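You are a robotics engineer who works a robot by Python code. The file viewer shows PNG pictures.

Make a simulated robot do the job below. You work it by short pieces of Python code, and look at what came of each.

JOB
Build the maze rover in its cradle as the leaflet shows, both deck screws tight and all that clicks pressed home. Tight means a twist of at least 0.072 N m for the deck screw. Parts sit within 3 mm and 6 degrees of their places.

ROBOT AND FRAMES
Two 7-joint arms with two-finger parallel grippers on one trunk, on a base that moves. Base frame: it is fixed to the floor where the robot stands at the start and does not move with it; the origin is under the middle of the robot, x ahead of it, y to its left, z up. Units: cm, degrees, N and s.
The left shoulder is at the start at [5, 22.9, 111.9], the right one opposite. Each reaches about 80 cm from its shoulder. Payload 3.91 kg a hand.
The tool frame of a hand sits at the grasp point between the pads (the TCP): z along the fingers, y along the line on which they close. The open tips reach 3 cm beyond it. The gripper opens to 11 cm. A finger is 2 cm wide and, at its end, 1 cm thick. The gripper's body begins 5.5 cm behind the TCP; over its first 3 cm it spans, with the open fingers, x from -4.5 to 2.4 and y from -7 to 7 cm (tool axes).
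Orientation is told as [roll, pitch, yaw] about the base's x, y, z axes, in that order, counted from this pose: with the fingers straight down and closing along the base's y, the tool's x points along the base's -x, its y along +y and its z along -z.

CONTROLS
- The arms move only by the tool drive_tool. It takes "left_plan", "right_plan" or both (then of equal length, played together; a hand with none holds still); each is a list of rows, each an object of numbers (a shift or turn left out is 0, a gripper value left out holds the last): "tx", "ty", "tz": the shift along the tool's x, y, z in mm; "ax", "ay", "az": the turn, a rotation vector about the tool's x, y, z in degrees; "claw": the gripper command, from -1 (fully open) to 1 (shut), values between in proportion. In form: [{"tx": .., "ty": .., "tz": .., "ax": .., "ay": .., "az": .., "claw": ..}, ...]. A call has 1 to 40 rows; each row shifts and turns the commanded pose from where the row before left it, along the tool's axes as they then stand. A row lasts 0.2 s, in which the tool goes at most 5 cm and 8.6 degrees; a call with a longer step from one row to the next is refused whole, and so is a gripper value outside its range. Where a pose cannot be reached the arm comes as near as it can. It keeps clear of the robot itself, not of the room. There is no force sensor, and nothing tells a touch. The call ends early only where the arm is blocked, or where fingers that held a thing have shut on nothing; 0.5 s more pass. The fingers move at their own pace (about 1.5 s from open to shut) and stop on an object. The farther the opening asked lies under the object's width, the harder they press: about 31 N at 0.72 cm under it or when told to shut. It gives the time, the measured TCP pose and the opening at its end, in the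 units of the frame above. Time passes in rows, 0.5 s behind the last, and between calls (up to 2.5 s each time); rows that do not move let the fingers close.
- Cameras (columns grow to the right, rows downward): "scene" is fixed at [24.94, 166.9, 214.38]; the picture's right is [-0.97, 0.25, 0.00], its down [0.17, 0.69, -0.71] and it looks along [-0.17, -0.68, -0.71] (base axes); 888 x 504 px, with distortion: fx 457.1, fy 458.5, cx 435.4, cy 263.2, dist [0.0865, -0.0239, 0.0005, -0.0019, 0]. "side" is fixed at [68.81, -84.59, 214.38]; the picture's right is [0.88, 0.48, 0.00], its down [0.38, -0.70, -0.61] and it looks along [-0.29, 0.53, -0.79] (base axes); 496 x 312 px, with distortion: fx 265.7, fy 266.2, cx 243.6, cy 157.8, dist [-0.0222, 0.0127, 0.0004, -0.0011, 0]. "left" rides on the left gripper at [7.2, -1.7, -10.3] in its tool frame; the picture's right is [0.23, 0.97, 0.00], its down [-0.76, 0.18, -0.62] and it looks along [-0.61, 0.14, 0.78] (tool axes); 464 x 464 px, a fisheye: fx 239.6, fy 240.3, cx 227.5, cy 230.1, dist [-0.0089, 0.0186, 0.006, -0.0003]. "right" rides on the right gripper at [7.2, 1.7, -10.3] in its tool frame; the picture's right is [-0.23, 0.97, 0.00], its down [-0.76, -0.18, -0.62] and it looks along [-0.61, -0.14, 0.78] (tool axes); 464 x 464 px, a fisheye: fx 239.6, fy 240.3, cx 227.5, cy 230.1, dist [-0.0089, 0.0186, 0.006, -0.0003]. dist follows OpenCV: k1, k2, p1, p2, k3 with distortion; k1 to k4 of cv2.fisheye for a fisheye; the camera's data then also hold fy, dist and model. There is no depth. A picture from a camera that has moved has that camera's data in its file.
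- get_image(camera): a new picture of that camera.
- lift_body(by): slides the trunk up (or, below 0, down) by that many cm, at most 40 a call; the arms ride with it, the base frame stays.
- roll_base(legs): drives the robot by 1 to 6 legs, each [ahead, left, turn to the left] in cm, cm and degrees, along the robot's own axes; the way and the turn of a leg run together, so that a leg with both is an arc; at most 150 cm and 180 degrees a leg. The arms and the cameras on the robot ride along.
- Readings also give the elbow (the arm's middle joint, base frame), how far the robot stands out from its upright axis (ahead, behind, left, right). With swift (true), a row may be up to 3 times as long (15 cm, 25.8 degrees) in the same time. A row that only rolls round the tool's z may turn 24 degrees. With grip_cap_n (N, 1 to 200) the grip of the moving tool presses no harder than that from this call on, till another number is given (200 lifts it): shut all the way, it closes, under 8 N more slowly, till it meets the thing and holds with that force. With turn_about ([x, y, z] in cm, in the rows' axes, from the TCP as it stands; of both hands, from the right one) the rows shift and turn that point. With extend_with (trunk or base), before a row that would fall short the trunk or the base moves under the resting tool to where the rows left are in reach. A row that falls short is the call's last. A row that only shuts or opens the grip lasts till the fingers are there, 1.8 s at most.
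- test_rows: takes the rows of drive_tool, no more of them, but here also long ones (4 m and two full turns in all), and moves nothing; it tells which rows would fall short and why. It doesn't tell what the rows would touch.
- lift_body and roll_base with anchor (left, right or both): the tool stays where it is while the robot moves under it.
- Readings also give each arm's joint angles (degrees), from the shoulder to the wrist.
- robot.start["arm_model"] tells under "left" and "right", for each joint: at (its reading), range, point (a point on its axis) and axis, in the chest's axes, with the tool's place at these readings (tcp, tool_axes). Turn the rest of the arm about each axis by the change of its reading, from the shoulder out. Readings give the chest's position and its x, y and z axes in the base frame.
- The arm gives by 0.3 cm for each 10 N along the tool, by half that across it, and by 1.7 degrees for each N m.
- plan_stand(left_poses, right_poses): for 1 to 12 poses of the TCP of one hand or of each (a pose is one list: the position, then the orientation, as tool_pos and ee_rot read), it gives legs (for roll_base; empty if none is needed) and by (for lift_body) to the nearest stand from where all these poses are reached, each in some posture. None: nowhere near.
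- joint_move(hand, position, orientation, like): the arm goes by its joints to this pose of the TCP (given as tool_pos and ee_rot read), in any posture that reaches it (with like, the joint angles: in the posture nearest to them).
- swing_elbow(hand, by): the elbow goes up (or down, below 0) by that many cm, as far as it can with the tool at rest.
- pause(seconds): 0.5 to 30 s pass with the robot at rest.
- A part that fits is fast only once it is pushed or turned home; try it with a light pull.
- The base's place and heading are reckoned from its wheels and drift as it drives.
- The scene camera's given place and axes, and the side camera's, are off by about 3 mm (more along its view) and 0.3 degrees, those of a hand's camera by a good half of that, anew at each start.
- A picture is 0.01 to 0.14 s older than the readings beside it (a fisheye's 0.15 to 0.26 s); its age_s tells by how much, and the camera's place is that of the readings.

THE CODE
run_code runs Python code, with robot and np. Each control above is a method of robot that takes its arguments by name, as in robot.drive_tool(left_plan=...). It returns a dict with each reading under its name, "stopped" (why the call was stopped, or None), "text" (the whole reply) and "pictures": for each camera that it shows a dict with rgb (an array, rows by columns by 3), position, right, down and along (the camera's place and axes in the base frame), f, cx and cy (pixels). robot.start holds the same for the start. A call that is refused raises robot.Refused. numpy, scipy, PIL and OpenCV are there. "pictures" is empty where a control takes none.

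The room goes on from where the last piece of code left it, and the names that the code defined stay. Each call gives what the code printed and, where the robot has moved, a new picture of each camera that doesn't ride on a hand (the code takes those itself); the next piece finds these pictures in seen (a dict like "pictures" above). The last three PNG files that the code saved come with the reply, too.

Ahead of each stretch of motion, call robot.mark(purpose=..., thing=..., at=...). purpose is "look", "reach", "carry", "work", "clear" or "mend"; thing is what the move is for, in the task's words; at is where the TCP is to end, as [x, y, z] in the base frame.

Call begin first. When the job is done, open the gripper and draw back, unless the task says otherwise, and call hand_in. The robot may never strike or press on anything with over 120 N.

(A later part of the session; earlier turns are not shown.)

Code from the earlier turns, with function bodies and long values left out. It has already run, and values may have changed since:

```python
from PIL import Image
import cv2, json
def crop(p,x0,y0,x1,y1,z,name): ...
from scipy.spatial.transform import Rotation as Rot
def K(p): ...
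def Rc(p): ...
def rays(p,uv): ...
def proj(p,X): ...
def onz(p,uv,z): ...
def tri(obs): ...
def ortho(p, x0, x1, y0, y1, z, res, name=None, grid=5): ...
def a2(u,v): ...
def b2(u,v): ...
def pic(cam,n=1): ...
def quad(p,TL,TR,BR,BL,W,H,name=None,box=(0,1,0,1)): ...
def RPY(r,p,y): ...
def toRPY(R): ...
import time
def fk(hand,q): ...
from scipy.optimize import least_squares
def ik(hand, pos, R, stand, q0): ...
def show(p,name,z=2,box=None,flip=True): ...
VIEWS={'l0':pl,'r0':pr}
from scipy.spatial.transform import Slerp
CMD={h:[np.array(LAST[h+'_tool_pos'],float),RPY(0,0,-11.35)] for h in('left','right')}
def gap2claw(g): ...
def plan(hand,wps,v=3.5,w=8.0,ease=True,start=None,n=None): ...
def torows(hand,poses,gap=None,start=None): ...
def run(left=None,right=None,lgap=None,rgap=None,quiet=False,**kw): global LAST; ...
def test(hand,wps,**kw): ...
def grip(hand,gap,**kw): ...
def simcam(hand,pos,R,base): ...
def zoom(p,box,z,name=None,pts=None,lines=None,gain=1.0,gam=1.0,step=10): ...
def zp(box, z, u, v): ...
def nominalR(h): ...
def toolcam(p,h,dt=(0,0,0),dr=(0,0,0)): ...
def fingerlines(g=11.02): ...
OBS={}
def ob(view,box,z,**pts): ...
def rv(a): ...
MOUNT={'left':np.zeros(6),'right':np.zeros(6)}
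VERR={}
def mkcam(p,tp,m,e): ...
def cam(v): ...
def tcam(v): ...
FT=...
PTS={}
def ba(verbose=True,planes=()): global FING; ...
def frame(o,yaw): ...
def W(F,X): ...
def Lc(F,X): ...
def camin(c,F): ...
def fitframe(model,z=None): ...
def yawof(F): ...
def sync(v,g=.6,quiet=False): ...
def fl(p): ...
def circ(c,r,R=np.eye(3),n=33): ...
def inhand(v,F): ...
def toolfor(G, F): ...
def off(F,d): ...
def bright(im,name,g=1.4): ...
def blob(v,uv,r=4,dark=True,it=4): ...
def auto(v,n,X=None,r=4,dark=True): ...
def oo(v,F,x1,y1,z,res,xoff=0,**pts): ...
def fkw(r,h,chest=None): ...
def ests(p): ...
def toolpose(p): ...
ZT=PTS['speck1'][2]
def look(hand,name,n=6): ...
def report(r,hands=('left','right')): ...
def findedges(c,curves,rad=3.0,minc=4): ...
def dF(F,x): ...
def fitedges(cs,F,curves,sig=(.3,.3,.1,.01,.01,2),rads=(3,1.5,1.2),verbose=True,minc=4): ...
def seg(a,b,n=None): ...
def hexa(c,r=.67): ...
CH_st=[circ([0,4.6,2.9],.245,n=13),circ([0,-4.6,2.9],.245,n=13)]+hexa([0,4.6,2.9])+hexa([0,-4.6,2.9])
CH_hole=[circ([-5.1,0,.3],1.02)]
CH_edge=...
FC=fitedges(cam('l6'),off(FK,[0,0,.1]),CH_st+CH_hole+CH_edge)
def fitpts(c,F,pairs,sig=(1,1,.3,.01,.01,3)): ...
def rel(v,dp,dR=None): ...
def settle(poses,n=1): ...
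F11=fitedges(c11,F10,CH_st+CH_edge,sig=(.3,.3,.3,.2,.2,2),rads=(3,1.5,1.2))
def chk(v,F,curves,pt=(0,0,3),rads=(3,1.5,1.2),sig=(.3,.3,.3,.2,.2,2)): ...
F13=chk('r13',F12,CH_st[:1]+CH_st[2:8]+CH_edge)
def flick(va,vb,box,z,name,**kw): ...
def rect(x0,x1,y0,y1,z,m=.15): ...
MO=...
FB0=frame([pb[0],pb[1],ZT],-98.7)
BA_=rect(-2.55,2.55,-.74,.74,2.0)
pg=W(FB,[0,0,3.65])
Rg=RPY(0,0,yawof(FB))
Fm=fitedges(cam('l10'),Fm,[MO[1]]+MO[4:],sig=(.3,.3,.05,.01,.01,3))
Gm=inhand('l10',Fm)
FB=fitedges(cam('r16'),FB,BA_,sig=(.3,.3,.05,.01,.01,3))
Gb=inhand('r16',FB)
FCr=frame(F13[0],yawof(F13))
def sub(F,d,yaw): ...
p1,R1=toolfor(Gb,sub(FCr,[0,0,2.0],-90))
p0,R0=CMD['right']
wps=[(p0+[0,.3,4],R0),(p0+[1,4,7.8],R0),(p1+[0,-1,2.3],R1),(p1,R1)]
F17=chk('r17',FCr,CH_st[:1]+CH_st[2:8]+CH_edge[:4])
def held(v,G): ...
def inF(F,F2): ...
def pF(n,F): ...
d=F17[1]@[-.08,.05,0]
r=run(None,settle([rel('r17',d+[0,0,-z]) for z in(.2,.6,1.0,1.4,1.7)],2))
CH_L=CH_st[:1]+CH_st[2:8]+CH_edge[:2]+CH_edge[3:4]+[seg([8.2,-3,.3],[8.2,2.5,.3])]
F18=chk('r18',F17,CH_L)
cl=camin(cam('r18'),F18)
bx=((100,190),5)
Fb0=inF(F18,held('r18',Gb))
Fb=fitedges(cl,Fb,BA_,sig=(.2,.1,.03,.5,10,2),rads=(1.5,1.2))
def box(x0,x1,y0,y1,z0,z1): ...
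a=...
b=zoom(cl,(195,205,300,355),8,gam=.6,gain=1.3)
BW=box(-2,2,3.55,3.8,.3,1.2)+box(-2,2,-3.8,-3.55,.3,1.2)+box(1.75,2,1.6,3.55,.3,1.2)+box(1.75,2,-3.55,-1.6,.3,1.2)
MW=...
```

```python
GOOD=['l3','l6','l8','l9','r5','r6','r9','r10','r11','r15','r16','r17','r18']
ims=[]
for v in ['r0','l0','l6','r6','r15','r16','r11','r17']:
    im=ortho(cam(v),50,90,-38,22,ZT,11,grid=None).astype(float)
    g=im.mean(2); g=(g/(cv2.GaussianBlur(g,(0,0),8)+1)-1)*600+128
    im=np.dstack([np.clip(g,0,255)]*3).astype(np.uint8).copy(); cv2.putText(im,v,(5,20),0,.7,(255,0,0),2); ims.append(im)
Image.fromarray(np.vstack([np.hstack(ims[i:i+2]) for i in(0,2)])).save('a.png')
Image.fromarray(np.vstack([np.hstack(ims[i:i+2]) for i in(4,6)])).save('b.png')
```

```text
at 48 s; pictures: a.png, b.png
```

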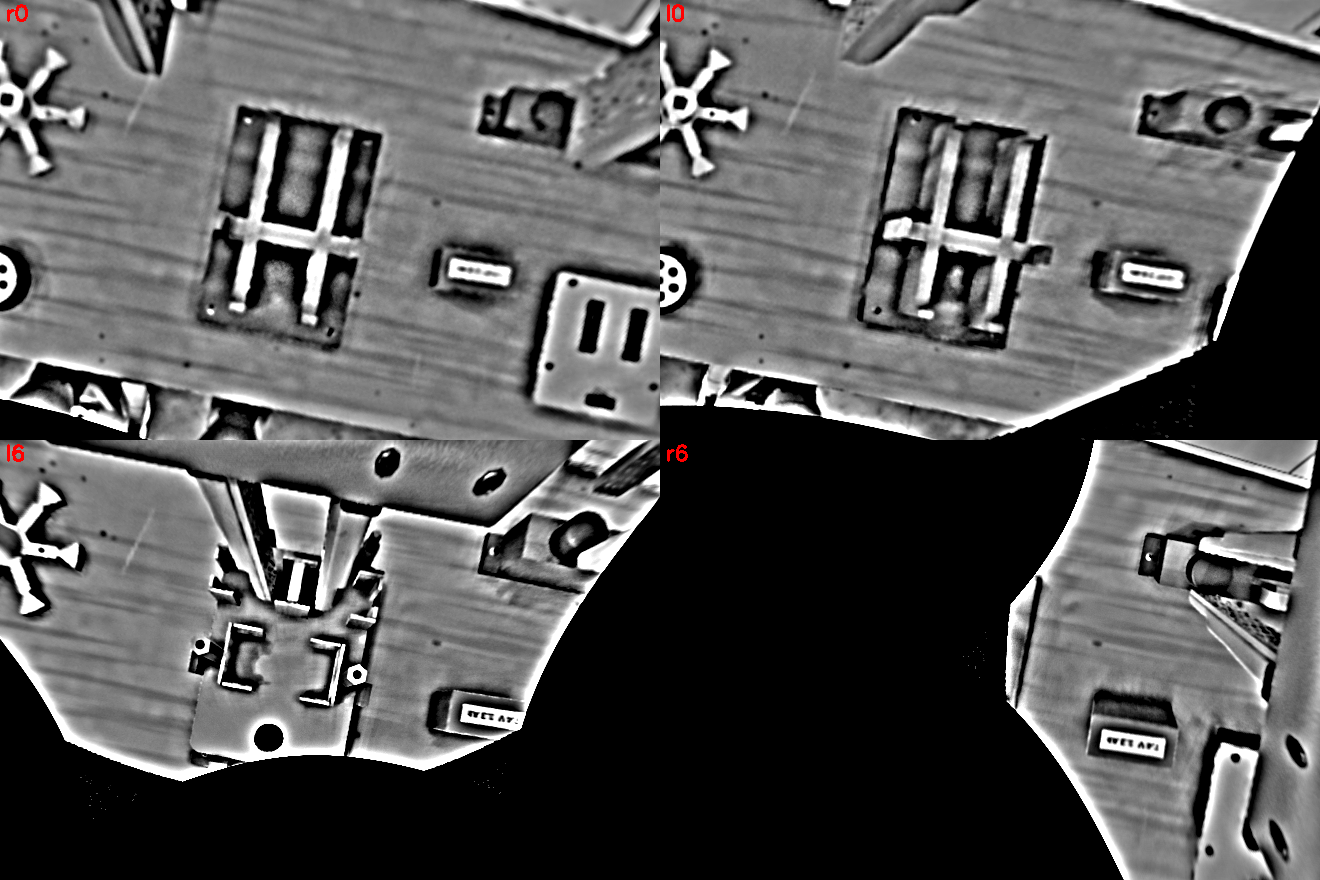

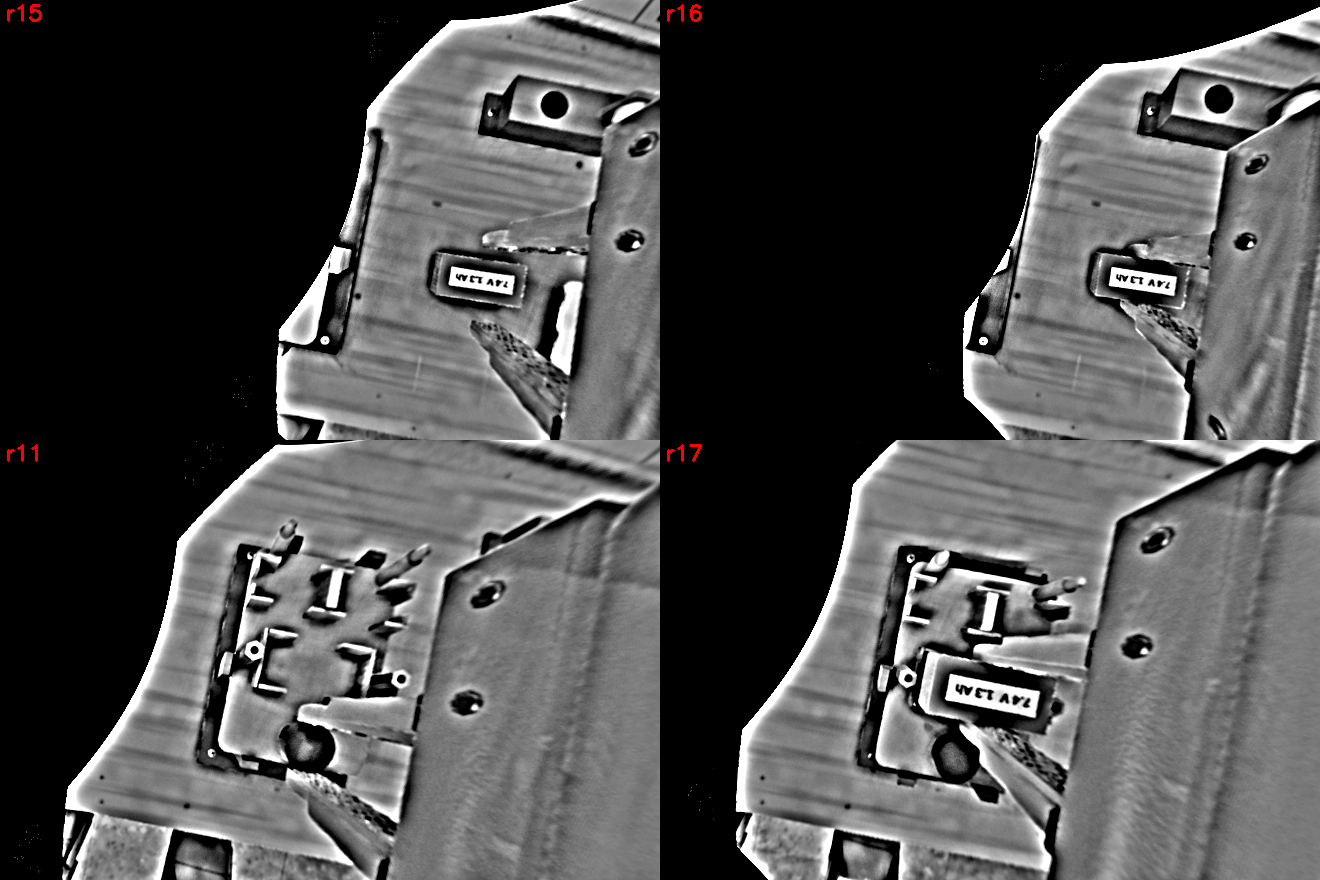

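```python
from scipy.ndimage import minimum_filter, gaussian_filter
SPK={}
def specks(v):
    c=cam(v); res=12; cx,cy=c['position'][:2]; x0,x1,y0,y1=max(44,cx-32),min(112,cx+32),max(-46,cy-36),cy+36
    im=ortho(c,x0,x1,y0,y1,ZT,res,grid=None); hsv=cv2.cvtColor(im,cv2.COLOR_RGB2HSV).astype(float)
    g=np.log(im.astype(float).mean(2)+3)
    d=gaussian_filter(g,1.8)-gaussian_filter(g,4.5); out=[]
    yy,xx=np.mgrid[-9:10,-9:10]; rr=np.hypot(xx,yy); ring=(rr>5.5)&(rr<9); A=np.c_[xx[ring],yy[ring],np.ones(ring.sum())]
    for i,j in zip(*np.nonzero((d==minimum_filter(d,9))&(d<-.022))):
        if i<10 or j<10 or i>=g.shape[0]-10 or j>=g.shape[1]-10: continue
        pg=g[i-9:i+10,j-9:j+10]; h=hsv[i-9:i+10,j-9:j+10][ring]
        if not(10<np.median(h[:,0])<24 and 60<np.median(h[:,1])<150 and h[:,2].min()>75): continue
        co=np.linalg.lstsq(A,pg[ring],rcond=None)[0]; e=pg-(co[0]*xx+co[1]*yy+co[2])
        if e[ring].std()>.028 or e[9,9]>-3.5*e[ring].std(): continue
        w=np.clip(-e-.35*(-e[rr<5]).max(),0,None)*(rr<5.5); a=(w*yy).sum()/w.sum(); b=(w*xx).sum()/w.sum()
        X=np.array([x1-(i+a+.5)/res,y1-(j+b+.5)/res,ZT])
        if X[0]*.984-X[1]*.179<53.3: continue
        out.append((X,proj(c,X)))
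    return out
def addspecks():
    for v in VIEWS:
        if v not in SPK and v not in SKIP: SPK[v]=specks(v)
    for n in [n for n in OBS if n.startswith('speck')]: OBS.pop(n); PTS.pop(n,None)
    cl=[]
    for v in SPK:
        for X,uv in SPK[v]:
            for c in cl:
                if np.linalg.norm(np.mean(c[0],0)-X)<.5 and v not in c[1]: c[0].append(X); c[1][v]=uv; break
            else: cl.append(([X],{v:uv}))
    k=0
    for Xs,o in cl:
        if len(o)>1: k+=1; OBS['speck%d'%k]=o
    print(k,'specks',sum(len(OBS['speck%d'%i]) for i in range(1,k+1)),'obs')
SKIP={'r1','r7','l7','l5','l10','r8','r13','r14'}
addspecks()
import inspect
LAGGY={'l0':2,'r0':2,'l1':3,'l2':2,'r2':3,'r3':4,'r4':2,'l4':3}
def ba(verbose=True,planes=('speck',)):
    global FING,ZT
    names=[n for n in OBS if len(OBS[n])>1]; vs=sorted({v for n in names for v in OBS[n]})
    tps={v:toolpose(VIEWS[v]) for v in vs}; cams={v:cam(v) for v in vs}
    X0=np.array([np.mean([onz(cams[v],uv,ZT) for v,uv in OBS[n].items()],0) if n.startswith('speck') else tri([(cams[v],uv) for v,uv in OBS[n].items()])[0] for n in names])
    idx={v:[i for i,n in enumerate(names) if v in OBS[n]] for v in vs}; uvs={v:np.array([OBS[names[i]][v] for i in idx[v]]) for v in vs}
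    SE=np.array([np.array([.04,.04,.04,.05,.05,.05])*LAGGY.get(v,1) for v in vs]); isp=[i for i,n in enumerate(names) if n.startswith('speck')]
    def unpack(x): return x[:6],x[6:12],x[12:15],x[15:15+6*len(vs)].reshape(-1,6),x[15+6*len(vs):].reshape(-1,3)
    def f(x):
        ml,mr,fg,E,X=unpack(x); M={'left':ml,'right':mr}; res=[]
        for j,v in enumerate(vs):
            c=mkcam(VIEWS[v],tps[v],M[VIEWS[v]['hand']],E[j]); res.append(((proj(c,X[idx[v]])-uvs[v])/.25).ravel())
        for h in M:
            c=toolcam(VIEWS['l0'],h,M[h][:3],M[h][3:])
            res.append(((proj(c,[(a*fg[0],b*fg[1],fg[2]) for a,b in FT[h]])-np.array(list(FT[h].values())))/.5).ravel())
            res.append(M[h]/[.17,.17,.2,.2,.2,.2])
        res.append((fg-[.95,5.51,3])/[.1,.05,.2]); res.append((E/SE).ravel())
        z=X[isp,2]; res.append((z-z.mean())/.01)
        return np.concatenate(res)
    x0=np.r_[MOUNT['left'],MOUNT['right'],.95,5.51,3,np.concatenate([VERR.get(v,np.zeros(6)) for v in vs]),X0.ravel()]
    o=least_squares(f,x0,loss='soft_l1',f_scale=2.0,max_nfev=12)
    ml,mr,FING,E,X=unpack(o.x); MOUNT['left'],MOUNT['right']=ml,mr
    sg=np.sqrt(np.diag(np.linalg.pinv(o.jac.T@o.jac)))
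    for j,v in enumerate(vs): VERR[v]=E[j]
    for i,n in enumerate(names): PTS[n]=X[i]
    ZT=X[isp,2].mean()
    print('cost',round(o.cost,1),'dof',len(o.fun)-len(x0),'ZT',ZT.round(2),'\nmountL',ml.round(2),sg[:6].round(2),'\nmountR',mr.round(2),sg[6:12].round(2),'fing',FING.round(2),sg[12:15].round(2))
    if verbose:
        for v in vs: print(v,len(idx[v]),VERR[v].round(2))
    cams={v:cam(v) for v in vs}
    for n in names:
        e={v:float(np.linalg.norm(proj(cams[v],PTS[n])-uv).round(1)) for v,uv in OBS[n].items()}
        if verbose is True or (verbose and n.startswith(verbose)) or max(e.values())>1: print(n,PTS[n].round(2),e)
ob('r10',(120,180),6,k_NL=(954,943),k_NR=(789,193)); ob('r11',(120,200),6,k_NL=(998,936)); ob('r12',(120,200),6,k_NL=(1038,924)); ob('r9',(110,190),4,k_NL=(738,637))
ob('r17',(100,190),5,k_FL=(162,987)); ob('r18',(100,190),5,k_FL=(127,972))
for n in('b1','b2','b3','b4'): OBS[n]={}
oo('r15',FB0,6,3.5,2.1,70,0,b1=(197,584),b2=(197,228),b3=(301,226),b4=(301,584))
oo('r4',FB0,6,3.5,2.1,70,490,b1=(687,590),b2=(687,235),b3=(794,233),b4=(794,590))
oo('l6',FB0,6,3.5,2.1,70,980,b1=(1173,588),b4=(1274,588))
t0=time.time(); ba(verbose=('speck','b','k_','c_','mA')); print(time.time()-t0)
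```

```text
21 specks 92 obs
cost 139.6 dof 275 ZT 79.93 
mountL [ 0.05  0.02  0.02  0.04  0.12 -0.15] [0.03 0.03 0.1  0.08 0.1  0.06] 
mountR [ 0.08 -0.02 -0.15  0.02 -0.31  0.04] [0.04 0.03 0.1  0.06 0.08 0.05] fing [0.93 5.58 3.  ] [0.01 0.02 0.1 ]
l0 36 [-0.02  0.05  0.03  0.01 -0.01 -0.01]
l1 17 [-0.06  0.02 -0.06 -0.15  0.03 -0.03]
l2 12 [-0.05 -0.01 -0.05  0.08 -0.02 -0.01]
l3 2 [ 0.03 -0.03  0.02 -0.01 -0.   -0.01]
l4 6 [-0.02  0.08 -0.02  0.08  0.03  0.18]
l6 8 [ 0.   -0.03 -0.02 -0.01  0.01  0.01]
l8 5 [ 0.02  0.04 -0.    0.01 -0.01 -0.  ]
l9 1 [-0.02 -0.   -0.03 -0.    0.01  0.  ]
r0 34 [-0.12  0.07  0.09  0.04  0.02  0.05]
r10 4 [ 0.07 -0.13 -0.15 -0.07 -0.02 -0.03]
r11 5 [-0.01 -0.03  0.02  0.01  0.01 -0.01]
r12 5 [-0.01  0.03  0.03  0.01  0.    0.01]
r15 10 [ 0.04  0.04 -0.05 -0.   -0.02  0.  ]
r16 3 [ 0.01 -0.02 -0.    0.01  0.01 -0.01]
r17 6 [-0.    0.02 -0.01 -0.01 -0.01 -0.02]
r18 5 [-0.04  0.01  0.04  0.02  0.01 -0.01]
r2 8 [ 0.12  0.03  0.41 -0.11 -0.12  0.03]
r3 24 [ 0.04 -0.05  0.06  0.08 -0.    0.69]
r4 13 [-0.04 -0.04  0.05  0.    0.02 -0.  ]
r5 7 [ 0.02  0.03 -0.01 -0.   -0.   -0.02]
r6 3 [-0.04  0.02 -0.01  0.01  0.01 -0.  ]
r9 4 [-0.01 -0.05  0.03  0.    0.01  0.01]
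c_sL [72.26 45.1  82.8 ] {'l1': 0.1, 'l0': 0.0, 'l2': 0.0}
c_sR [80.85 41.86 82.81] {'l1': 0.2, 'l0': 0.2, 'l2': 0.1}
c_hole [74.73 38.73 80.27] {'l1': 0.1, 'l0': 0.0, 'r0': 0.0, 'l2': 0.0}
c_pL [75.5  52.06 83.2 ] {'l1': 0.2, 'l0': 0.6}
c_pR [82.95 49.12 83.49] {'l1': 0.0, 'l0': 0.3, 'l2': 0.1}
c_I [78.4  48.31 81.96] {'l1': 0.0, 'l0': 0.6, 'l2': 0.1}
k_FL [78.82 -0.62 81.04] {'r0': 0.3, 'l0': 0.1, 'r17': 0.2, 'r18': 0.1}
k_FR [ 76.81 -11.3   80.82] {'r0': 0.4, 'r3': 0.2}
k_NL [61.8   2.74 80.84] {'r0': 0.2, 'l0': 0.7, 'r10': 0.2, 'r11': 0.3, 'r12': 0.1, 'r9': 0.1}
k_NR [59.73 -7.83 80.87] {'r0': 0.4, 'l0': 0.4, 'r3': 0.2, 'r10': 0.1}
k_nL [61.86  0.24 84.26] {'r0': 0.2, 'l0': 0.2}
k_nR [60.8  -5.66 84.15] {'r0': 0.1, 'l0': 0.1}
k_cFL [80.11  0.2  80.4 ] {'r0': 0.3, 'l0': 0.3}
k_cFR [ 77.49 -12.59  80.67] {'r0': 0.3, 'l0': 0.3, 'r3': 0.0}
mA1 [88.06 35.93 82.14] {'l0': 0.3, 'l1': 0.1, 'l2': 0.2}
mA2 [90.37 36.35 82.27] {'l0': 0.0, 'l1': 0.1, 'l2': 0.1}
mA3 [90.68 34.51 82.3 ] {'l0': 0.3, 'l1': 0.2, 'l8': 0.1}
mA4 [88.29 34.08 82.28] {'l0': 0.3, 'l1': 0.2, 'l8': 0.1}
k_x1 [68.03 -7.72 83.4 ] {'r3': 0.2, 'r0': 0.4, 'l0': 0.2}
k_x4 [68.29 -6.42 83.39] {'r3': 0.1, 'r0': 0.8, 'l0': 0.4}
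k_sR [66.77 -9.72 84.27] {'r3': 0.1, 'l0': 0.3}
b1 [ 66.06 -18.29  82.09] {'r15': 0.1, 'r4': 0.1, 'l6': 0.2}
b2 [ 65.29 -23.29  82.1 ] {'r15': 0.0, 'r4': 0.0}
b3 [ 63.83 -23.06  82.15] {'r15': 0.1, 'r4': 0.1}
b4 [ 64.63 -18.05  82.14] {'r15': 0.1, 'r4': 0.1, 'l6': 0.2}
mAe1 [89.96 38.58 82.26] {'l1': 0.1, 'l2': 0.1, 'l8': 0.0}
mAe2 [87.65 38.18 82.23] {'l1': 0.2, 'l2': 0.1, 'l8': 0.1}
speck1 [87.65 16.98 79.93] {'l0': 0.1, 'r0': 0.0, 'l4': 0.1, 'l6': 0.1}
speck2 [87.01 17.94 79.93] {'l0': 0.1, 'r0': 0.2, 'l4': 0.1, 'l6': 0.1}
speck3 [86.29 14.22 79.93] {'l0': 0.0, 'r0': 0.0, 'l4': 0.1, 'l6': 0.0}
speck4 [81.37 52.44 79.93] {'l0': 0.2, 'l1': 0.1}
speck5 [81.32 12.45 79.93] {'l0': 0.1, 'r0': 0.1, 'l4': 0.0, 'l6': 0.0}
speck6 [80.57 10.   79.93] {'l0': 0.2, 'r0': 0.3}
speck7 [80.29  8.91 79.93] {'l0': 0.1, 'r0': 0.3, 'l6': 0.2}
speck8 [64.11 41.04 79.93] {'l0': 0.2, 'l1': 0.1, 'l2': 0.1, 'l3': 0.0}
speck9 [59.38 12.74 79.93] {'l0': 0.2, 'r0': 0.0, 'r9': 0.0, 'r10': 0.4, 'r11': 0.1, 'r12': 0.1, 'r17': 0.1, 'r18': 0.1}
speck10 [57.16 12.76 79.93] {'l0': 0.2, 'r0': 0.2, 'r9': 0.1, 'r10': 0.4, 'r11': 0.1, 'r12': 0.1, 'r17': 0.0, 'r18': 0.1}
speck11 [56.74  5.02 79.93] {'l0': 0.1, 'r9': 0.2, 'r11': 0.1, 'r12': 0.1, 'r17': 0.1, 'r18': 0.1}
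speck12 [ 75.02 -30.64  79.93] {'r0': 0.2, 'r15': 0.1}
speck13 [ 71.49 -17.7   79.93] {'r0': 0.2, 'r3': 0.2, 'r4': 0.0, 'l4': 0.2, 'l6': 0.0, 'r5': 0.1, 'r6': 0.0, 'r15': 0.1, 'r16': 0.1}
speck14 [ 54.15 -12.31  79.93] {'r0': 0.4, 'r3': 0.1, 'r15': 0.3, 'r16': 0.0}
speck15 [84.99 46.38 79.93] {'l1': 2.4, 'l2': 0.5}
speck16 [ 87.88 -15.98  79.93] {'r2': 0.1, 'r3': 0.1, 'r17': 0.1}
speck17 [ 86.61 -24.34  79.93] {'r2': 0.1, 'r3': 0.2, 'r4': 0.3, 'r5': 0.1, 'r6': 0.0, 'r11': 0.1, 'r12': 0.1, 'r15': 0.1, 'r17': 0.1, 'r18': 0.1}
speck18 [ 85.57 -31.07  79.93] {'r2': 0.2, 'r3': 0.3, 'r4': 0.2, 'r5': 0.2, 'r6': 0.1, 'r15': 0.3, 'r16': 0.1}
speck19 [84.06 42.05 79.93] {'l2': 0.2, 'l3': 0.2}
speck20 [ 85.6  -28.08  79.93] {'r4': 0.7, 'r15': 1.1}
speck21 [103.61  43.17  79.93] {'l8': 0.1, 'l9': 0.1}
5.181586980819702
at 48 s; pictures: none, as the robot has not moved
```

```python
for n in('speck15','speck20'): OBS.pop(n)
ba(verbose=False)
BA_=rect(-2.53,2.53,-.73,.73,2.2)
for v in('r15','r16'):
    FB=fitedges(cam(v),frame([FB[0][0],FB[0][1],ZT],yawof(FB)),BA_,sig=(.3,.3,.01,.01,.01,3)); Gb=inhand(v,FB); print(FB[0],Gb[0])
for v in('l6','r9','r10','r11','r12','r13','r17','r18'):
    print(v); Fx=chk(v,FCr if v[0]=='r' else FC,CH_L if v[0]=='r' else CH_st+CH_edge+CH_hole)
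    if v=='r17': F17=Fx
F18=Fx
Fb=fitedges(cam('r17'),held('r17',Gb),BA_,sig=(.3,.3,.02,.01,.01,3)); pF('battery in chassis',inF(F17,Fb))
cl=camin(cam('r18'),F18); Fb0=inF(F18,held('r18',Gb))
Fb=fitpts(cl,Fb0,[((2.53,.73,2.2),zp(*bx,584,217)),((2.53,-.73,2.2),zp(*bx,693,197)),((-2.53,.73,2.2),zp(*bx,668,558)),((-2.53,-.73,2.2),zp(*bx,805,526))],sig=(.2,.1,.2,.5,10,2))
Fb=fitedges(cl,Fb,BA_,sig=(.2,.1,.2,.5,10,2),rads=(1.5,1.2)); pF('b',Fb)
print(W(Fb,[[3.5,0,0],[-3.5,0,0]]))
zoom(cl,(195,205,300,355),8,'a.png',lines={0:[W(Fb,c) for c in BA_+box(-3.5,3.5,-1.7,1.7,0,2.2)],1:box(-2,2,3.55,3.8,1.5,1.5)[:1]},gam=.7,gain=1.2);
```

```text
cost 110.7 dof 271 ZT 80.06 
mountL [ 0.05  0.02 -0.1   0.03  0.12 -0.15] [0.03 0.03 0.1  0.08 0.1  0.06] 
mountR [ 0.08 -0.02 -0.26  0.02 -0.31  0.04] [0.04 0.03 0.1  0.06 0.08 0.05] fing [0.93 5.58 2.89] [0.01 0.02 0.1 ]
fit [-0.1   0.05 -0.    0.    0.   -0.26] n 46 med 0.12 inl 1.0
[ 64.94741674 -20.67431435  80.0574562 ] [-0.16490143  0.06319347  6.77159223]
fit [-0.02  0.02 -0.    0.    0.   -0.02] n 46 med 0.22 inl 1.0
[ 64.9675457  -20.66114459  80.05669056] [ 0.25529341 -0.00872776  3.36676723]
l6
fit [-0.02 -0.04  0.13 -0.02  0.04  0.06] n 146 med 0.21 inl 0.83
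 chassis vs FC [-0.02 -0.04  0.13] -10.91  tip in chassis [5.22 0.05 0.64]
r9
fit [ 0.03  0.03  0.1   0.05  0.   -1.02] n 108 med 0.16 inl 0.89
 chassis vs FC [-0.07  0.04  0.03] -12.08  tip in chassis [-5.05  0.07  0.44]
r10
fit [ 0.03 -0.12  0.06  0.09  0.01 -1.05] n 107 med 0.16 inl 0.91
 chassis vs FC [-0.07 -0.12 -0.02] -12.11  tip in chassis [-5.16 -0.41  1.32]
r11
fit [-0.02  0.04  0.2   0.01 -0.03 -0.21] n 108 med 0.16 inl 0.92
 chassis vs FC [-0.12  0.04  0.13] -11.26  tip in chassis [-5.19  0.1   2.53]
r12
fit [-0.03  0.04  0.19  0.03 -0.05 -0.23] n 104 med 0.18 inl 0.87
 chassis vs FC [-0.13  0.04  0.11] -11.28  tip in chassis [-5.09 -0.13  0.74]
r13
fit [ 0.02  0.01  0.18  0.02 -0.03 -0.25] n 101 med 0.18 inl 0.88
 chassis vs FC [-0.08  0.01  0.1 ] -11.3  tip in chassis [-5.06 -0.12  0.59]
r17
fit [ 0.01  0.02  0.24  0.03  0.06 -0.38] n 106 med 0.14 inl 0.92
 chassis vs FC [-0.09  0.02  0.17] -11.43  tip in chassis [ 0.13 -0.2   2.28]
r18
fit [ 0.03  0.05  0.26 -0.03  0.07 -0.47] n 101 med 0.2 inl 0.9
 chassis vs FC [-0.07  0.05  0.18] -11.52  tip in chassis [ 0.05 -0.13  1.02]
fit [ 0.   -0.   -0.    0.    0.   -0.01] n 46 med 0.2 inl 1.0
battery in chassis [0.12 0.06 1.91] [ -0.     0.15 -90.07]
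fitpts [-0.05 -0.03 -0.02 -0.06  6.34 -0.04] res [ 0.1  0.  -0.  -0.  -0.1  0.2  0.  -0.2]
fit [ 0.04  0.   -0.04  0.01  0.02  0.22] n 46 med 0.07 inl 1.0
b [0.01 0.15 0.59] [  0.13   7.16 -89.72]
[[ 0.02695668 -3.3204067   0.15447537]
 [-0.00727319  3.62490259  1.02711915]]
at 48 s; pictures: a.png
```

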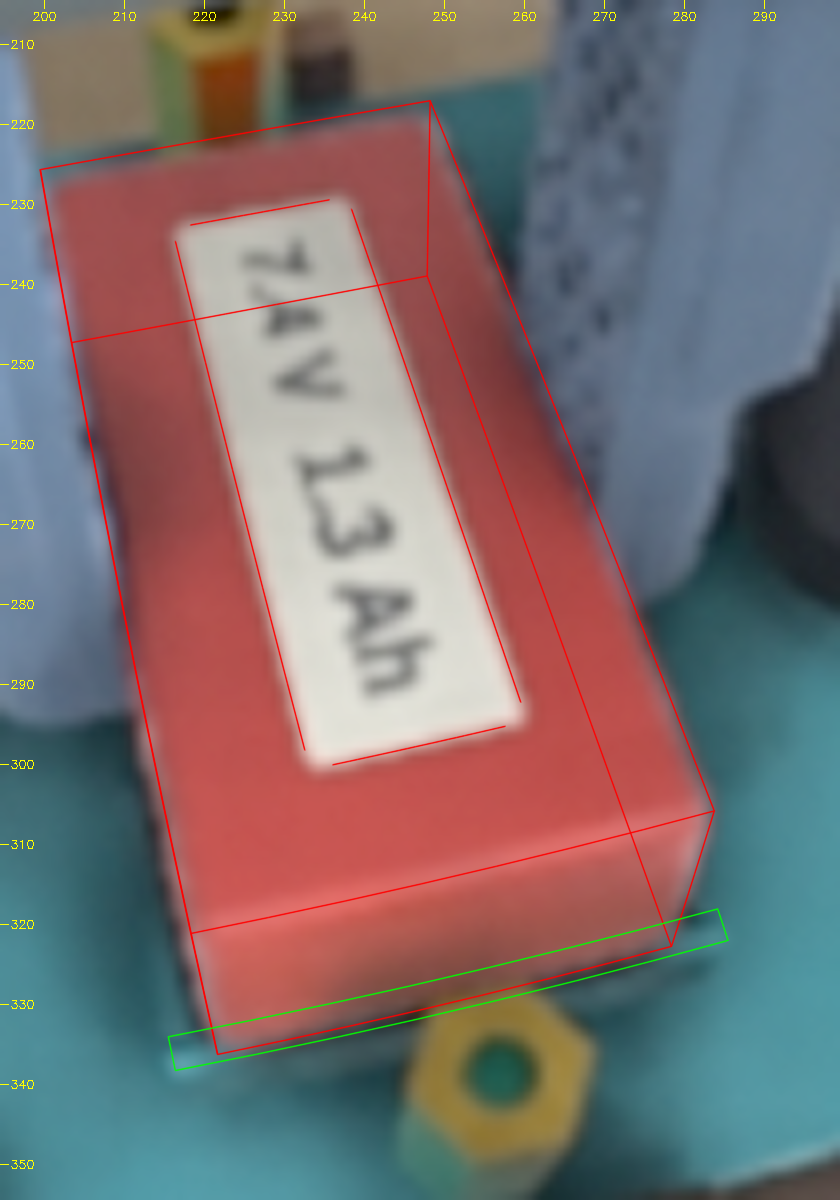

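```python
def about(pose,pt,dR): return (pt+dR@(pose[0]-pt),dR@pose[1])
robot.mark(purpose='mend',thing='the battery',at=fl(CMD['right'][0]))
P1=rel('r18',F18[1]@[0,-.05,.45]); P2=rel('r18',F18[1]@[0,-.2,.45]); Pv=W(F18,[0,-3.55,1.3])
ps=[P1,P2]+[about(P2,Pv,rv(F18[1][:,0]*-a)) for a in(2,4.5,6.4)]
r=run(None,settle(ps,2)); pr=look('right','r19')
F19=chk('r19',F18,CH_L)
Gb2=inhand('r18',(W(F18,Fb[0]),F18[1]@Fb[1]))
cl=camin(cam('r19'),F19); Fb=fitedges(cl,inF(F19,held('r19',Gb2)),BA_,sig=(.2,.1,.2,.5,10,2),rads=(4,2,1.2)); pF('b',Fb)
zoom(cl,(170,195,330,365),7,'a.png',lines={0:[W(Fb,c) for c in BA_]},gam=.7,gain=1.2);
```

```text
t 49.0 stopped: None trunk [-33.9, 16.4]
  right pos [68.65, -4.15, 87.73] rot [0.2, -5.5, -101.2] gap 3.32 | meas-cmd [ 0.1  -0.12  0.37] q [96.0, 42.1, -107.5, 127.8, -95.4, 82.0, -4.4]
r19 tool [68.69 -4.03 87.71] est-cmd [0.13 0.   0.35] [ 0.67 -0.41 -0.11]
fit [ 0.05 -0.   -0.07 -0.    0.08  0.01] n 106 med 0.19 inl 0.85
 chassis vs FC [-0.03  0.05  0.11] -11.51  tip in chassis [ 0.05 -0.3   1.12]
fit [-0.02 -0.01  0.01 -0.    3.9   0.07] n 46 med 0.05 inl 1.0
b [ 0.   -0.05  0.66] [  0.37   4.62 -89.65]
at 49 s; pictures: scene, side, a.png
```

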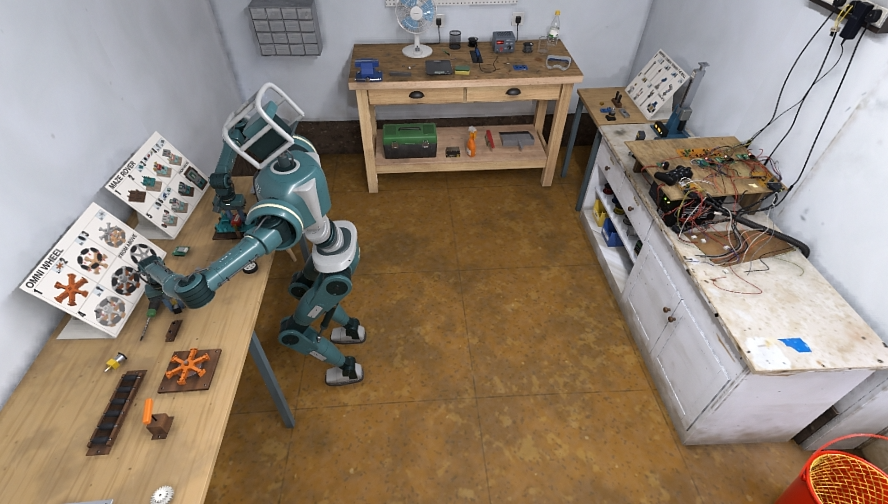

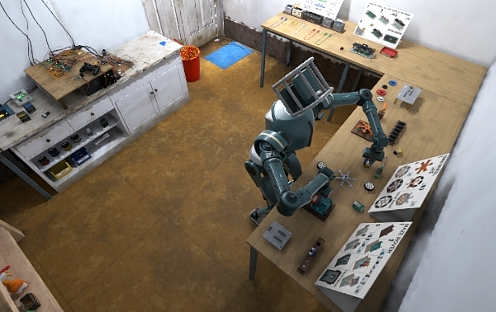

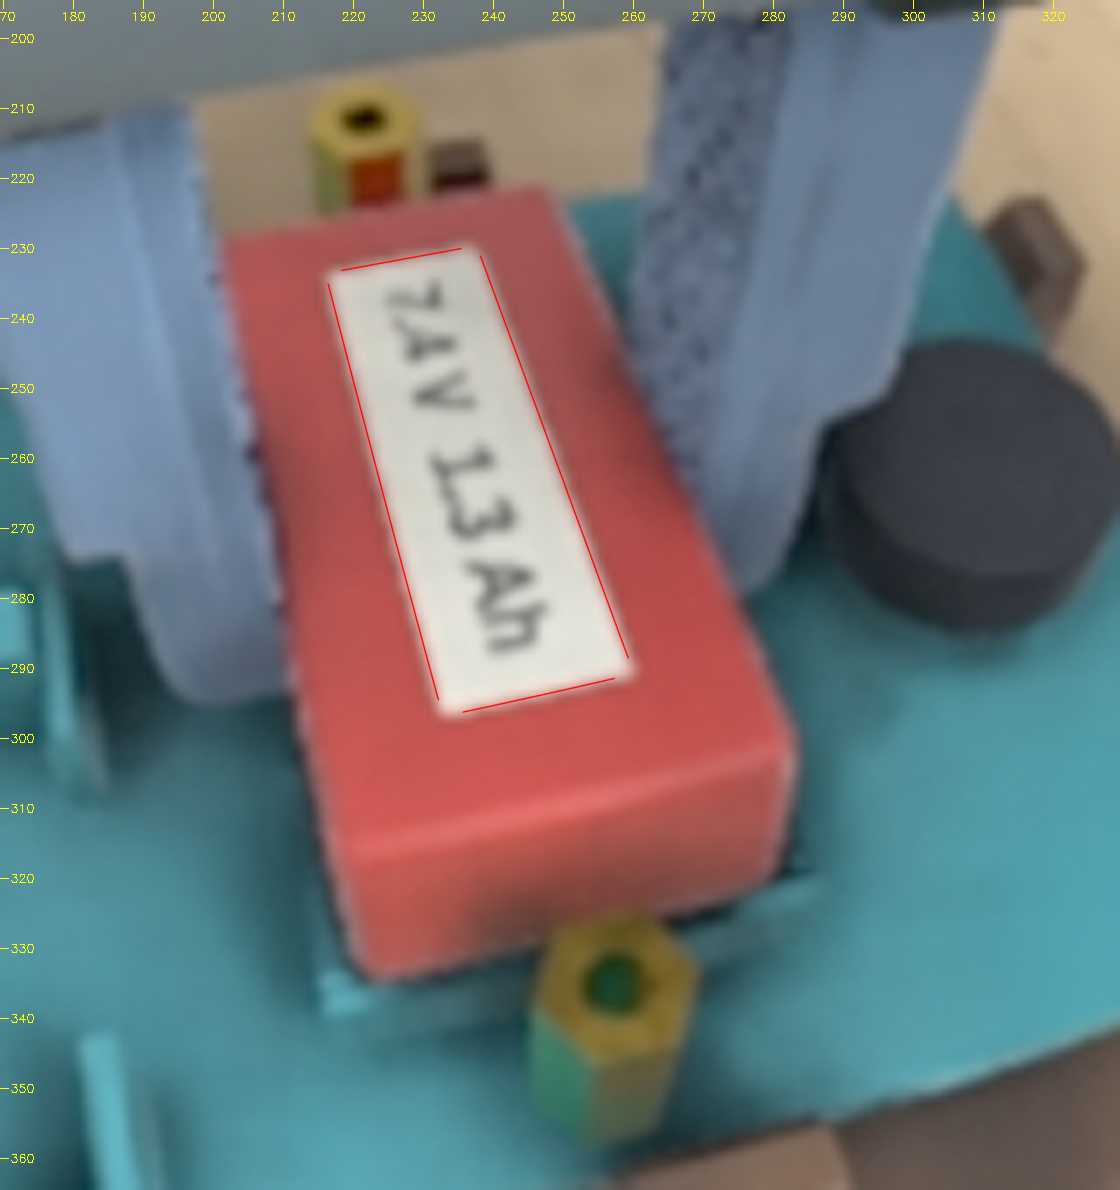

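```python
def comp(F,Fl): return (W(F,Fl[0]),F[1]@Fl[1])
def moveheld(v,Fnow,Ftgt):
    """command pose that takes the held thing from Fnow (seen in view v) to Ftgt"""
    pos,R=cam(v)['tool']; dR=Ftgt[1]@Fnow[1].T; p2=Ftgt[0]+dR@(pos-Fnow[0]); return rel(v,p2-pos,dR)
Gb3=inhand('r19',comp(F19,Fb))
p,R=toolfor(Gb3,sub(F19,[0,0,1.45],-90)); p=p-[.08,-.08,-.04]; R=rv([-.21,-.05,.15])@R
r=run(None,settle([rel('r19',np.array([0,0,.5])),((p+CMD['right'][0]+[0,0,.5])/2,Slerp([0,1],Rot.from_matrix([CMD['right'][1],R]))(.6).as_matrix()),(p,R)],2)); pr=look('right','r20')
F20=chk('r20',F19,CH_L+CH_st[1:2])
cl=camin(cam('r20'),F20); Fb=fitedges(cl,inF(F20,held('r20',Gb3)),BA_,sig=(.2,.1,.05,.5,10,2),rads=(3,2,1.2)); pF('b',Fb)
zoom(cl,(170,195,330,365),7,'a.png',lines={0:[W(Fb,c) for c in BA_]},gam=.7,gain=1.2)
zoom(VIEWS['l5'],(225,280,335,415),10,'b.png',gam=1,gain=1.4);
```

```text
t 50.1 stopped: None trunk [-33.9, 16.4]
  right pos [68.72, -3.74, 88.49] rot [0.2, -10.1, -101.4] gap 3.3 | meas-cmd [ 0.03 -0.11 -0.03] q [97.3, 38.1, -107.5, 126.9, -93.9, 86.2, -1.7]
r20 tool [68.75 -3.7  88.49] est-cmd [ 0.06 -0.07 -0.03] [ 0.12 -0.41  0.14]
fit [0.01 0.02 0.06 0.07 0.02 0.08] n 115 med 0.18 inl 0.86
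 chassis vs FC [-0.02  0.07  0.17] -11.43  tip in chassis [ 0.04 -0.22  1.87]
fit [-0.01  0.    0.   -0.    0.41 -0.05] n 46 med 0.05 inl 1.0
b [ 0.  -0.   1.4] [  0.49   0.34 -89.84]
at 50 s; pictures: scene, side, a.png, b.png
```

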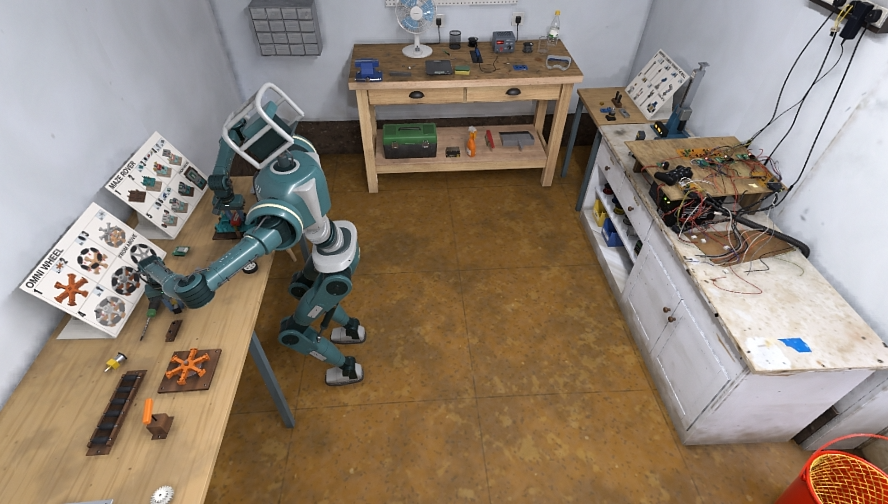

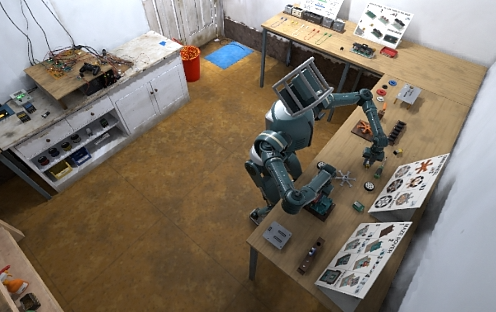

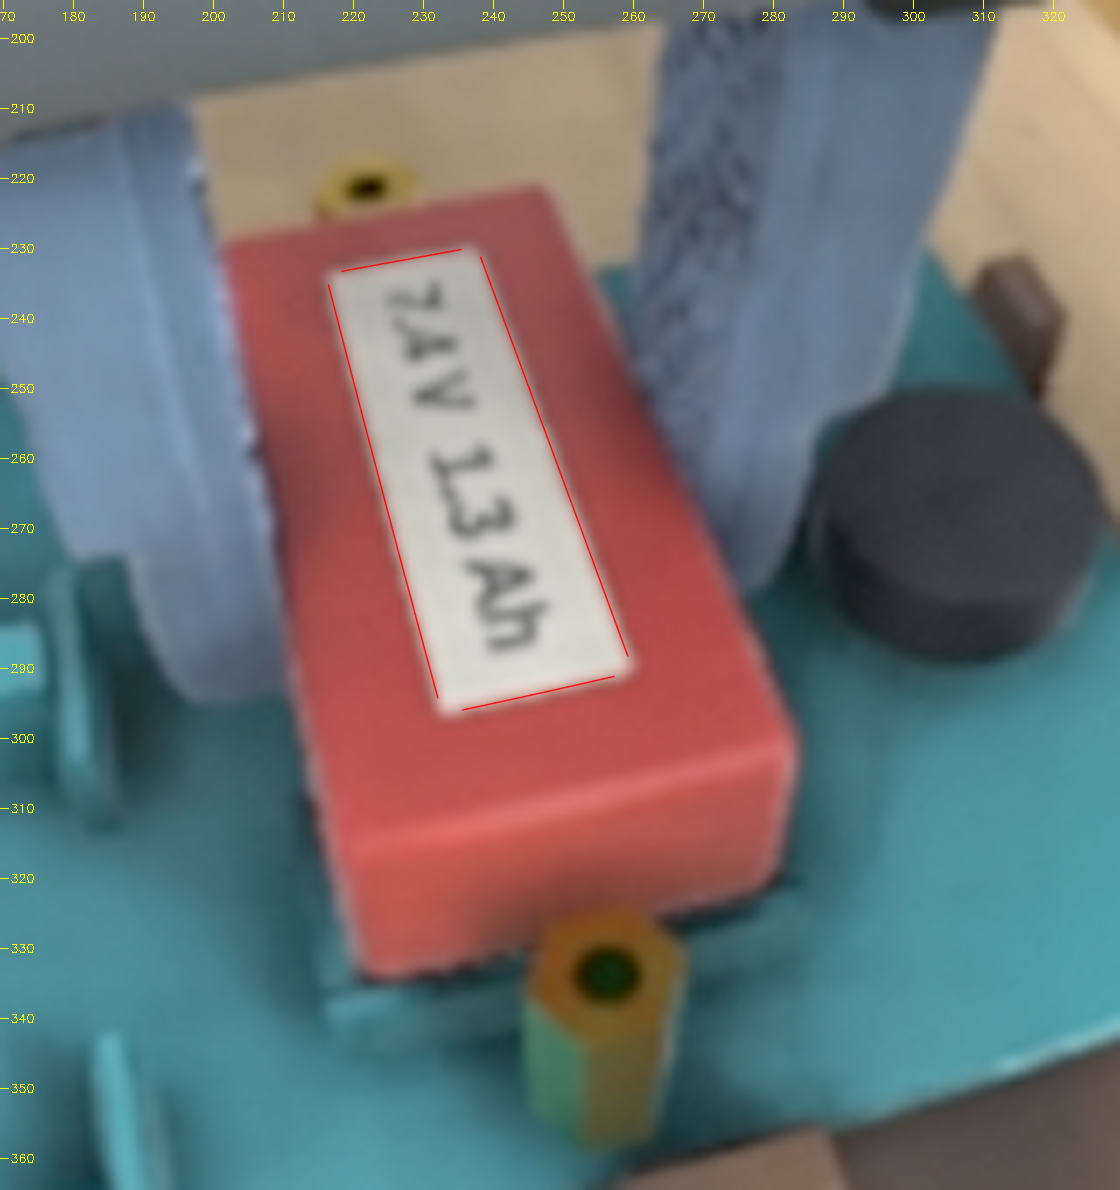

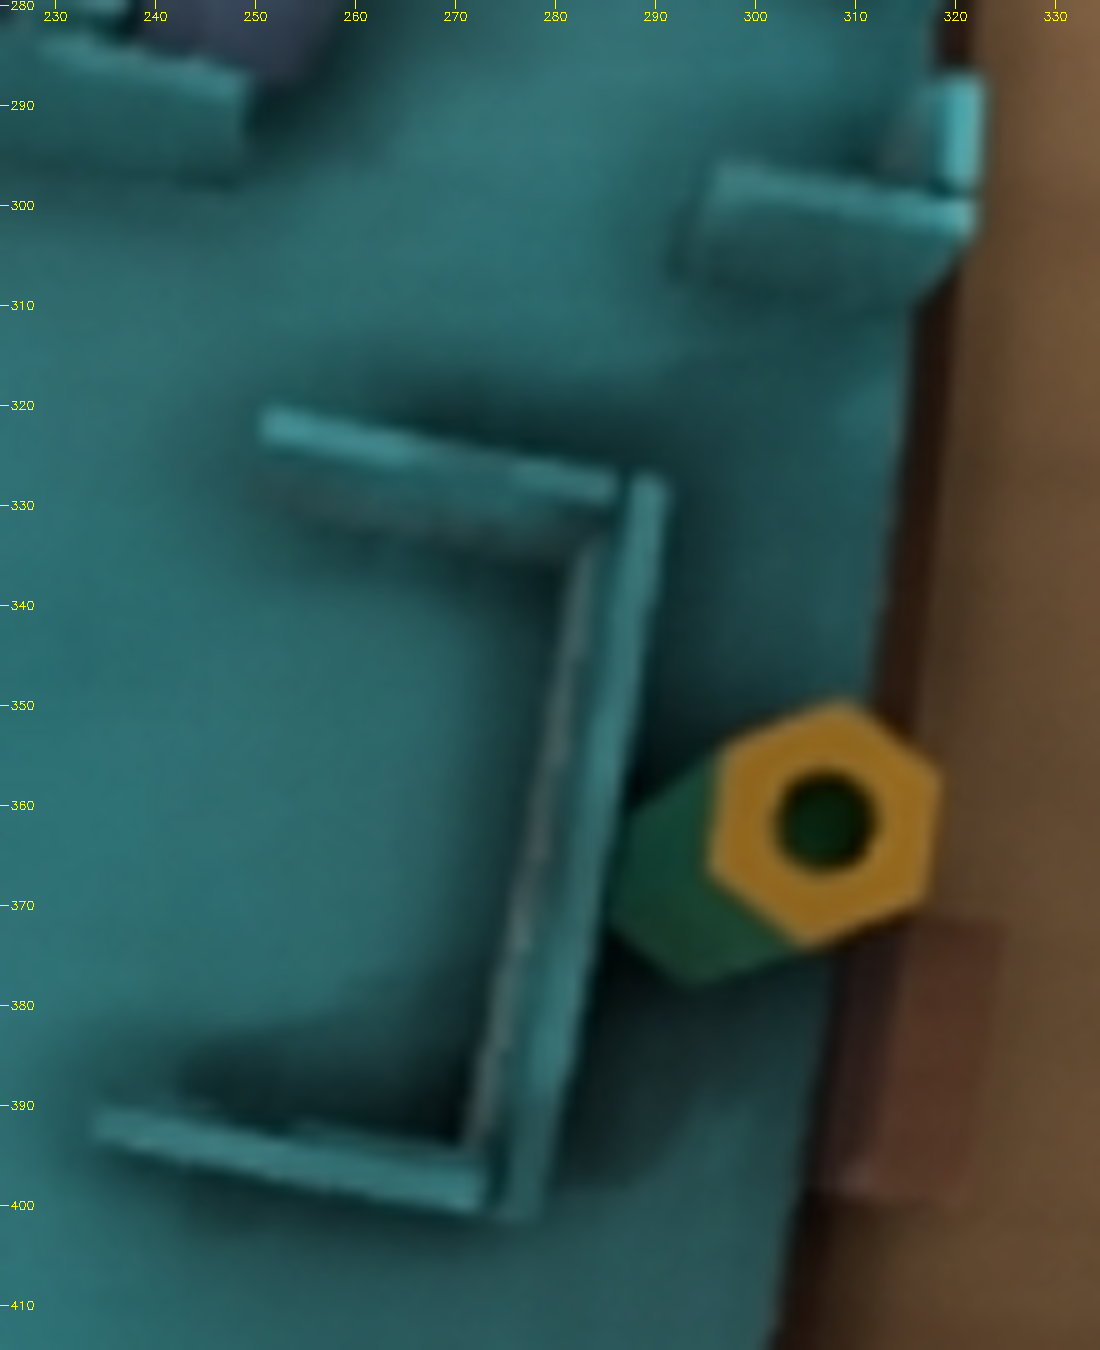

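```python
robot.mark(purpose='work',thing='the battery',at=fl(CMD['right'][0]-[0,0,1.1]))
Fn=comp(F20,Fb)
r=run(None,settle([moveheld('r20',Fn,sub(F20,[-.03,-.02,z],-90)) for z in(1.15,.85,.55,.3,.15)],2)); pr=look('right','r21')
F21=chk('r21',F20,CH_L+CH_st[1:2])
cl=camin(cam('r21'),F21); Fb=fitedges(cl,inF(F21,held('r21',Gb3)),BA_,sig=(.2,.1,.05,.5,10,2),rads=(3,2,1.2)); pF('b',Fb)
zoom(cl,(170,195,330,365),6,'a.png',lines={0:[W(Fb,c) for c in BA_]},gam=.7,gain=1.2);
```

```text
t 51.6 stopped: None trunk [-33.9, 16.4]
  right pos [68.7, -3.76, 87.45] rot [-0.2, -10.0, -101.7] gap 3.32 | meas-cmd [ 0.01 -0.13  0.18] q [96.1, 37.9, -108.0, 126.1, -94.7, 85.6, -1.6]
r21 tool [68.76 -3.72 87.58] est-cmd [ 0.07 -0.09  0.31] [ 0.49 -0.55 -0.16]
fit [ 0.01  0.02 -0.03  0.04  0.06 -0.05] n 119 med 0.21 inl 0.88
 chassis vs FC [-0.01  0.09  0.14] -11.47  tip in chassis [ 0.02 -0.26  1.  ]
fit [-0.01 -0.02  0.01 -0.02  5.4  -0.02] n 46 med 0.11 inl 1.0
b [-0.03 -0.04  0.54] [  0.1    5.35 -90.21]
at 52 s; pictures: scene, side, a.png
```

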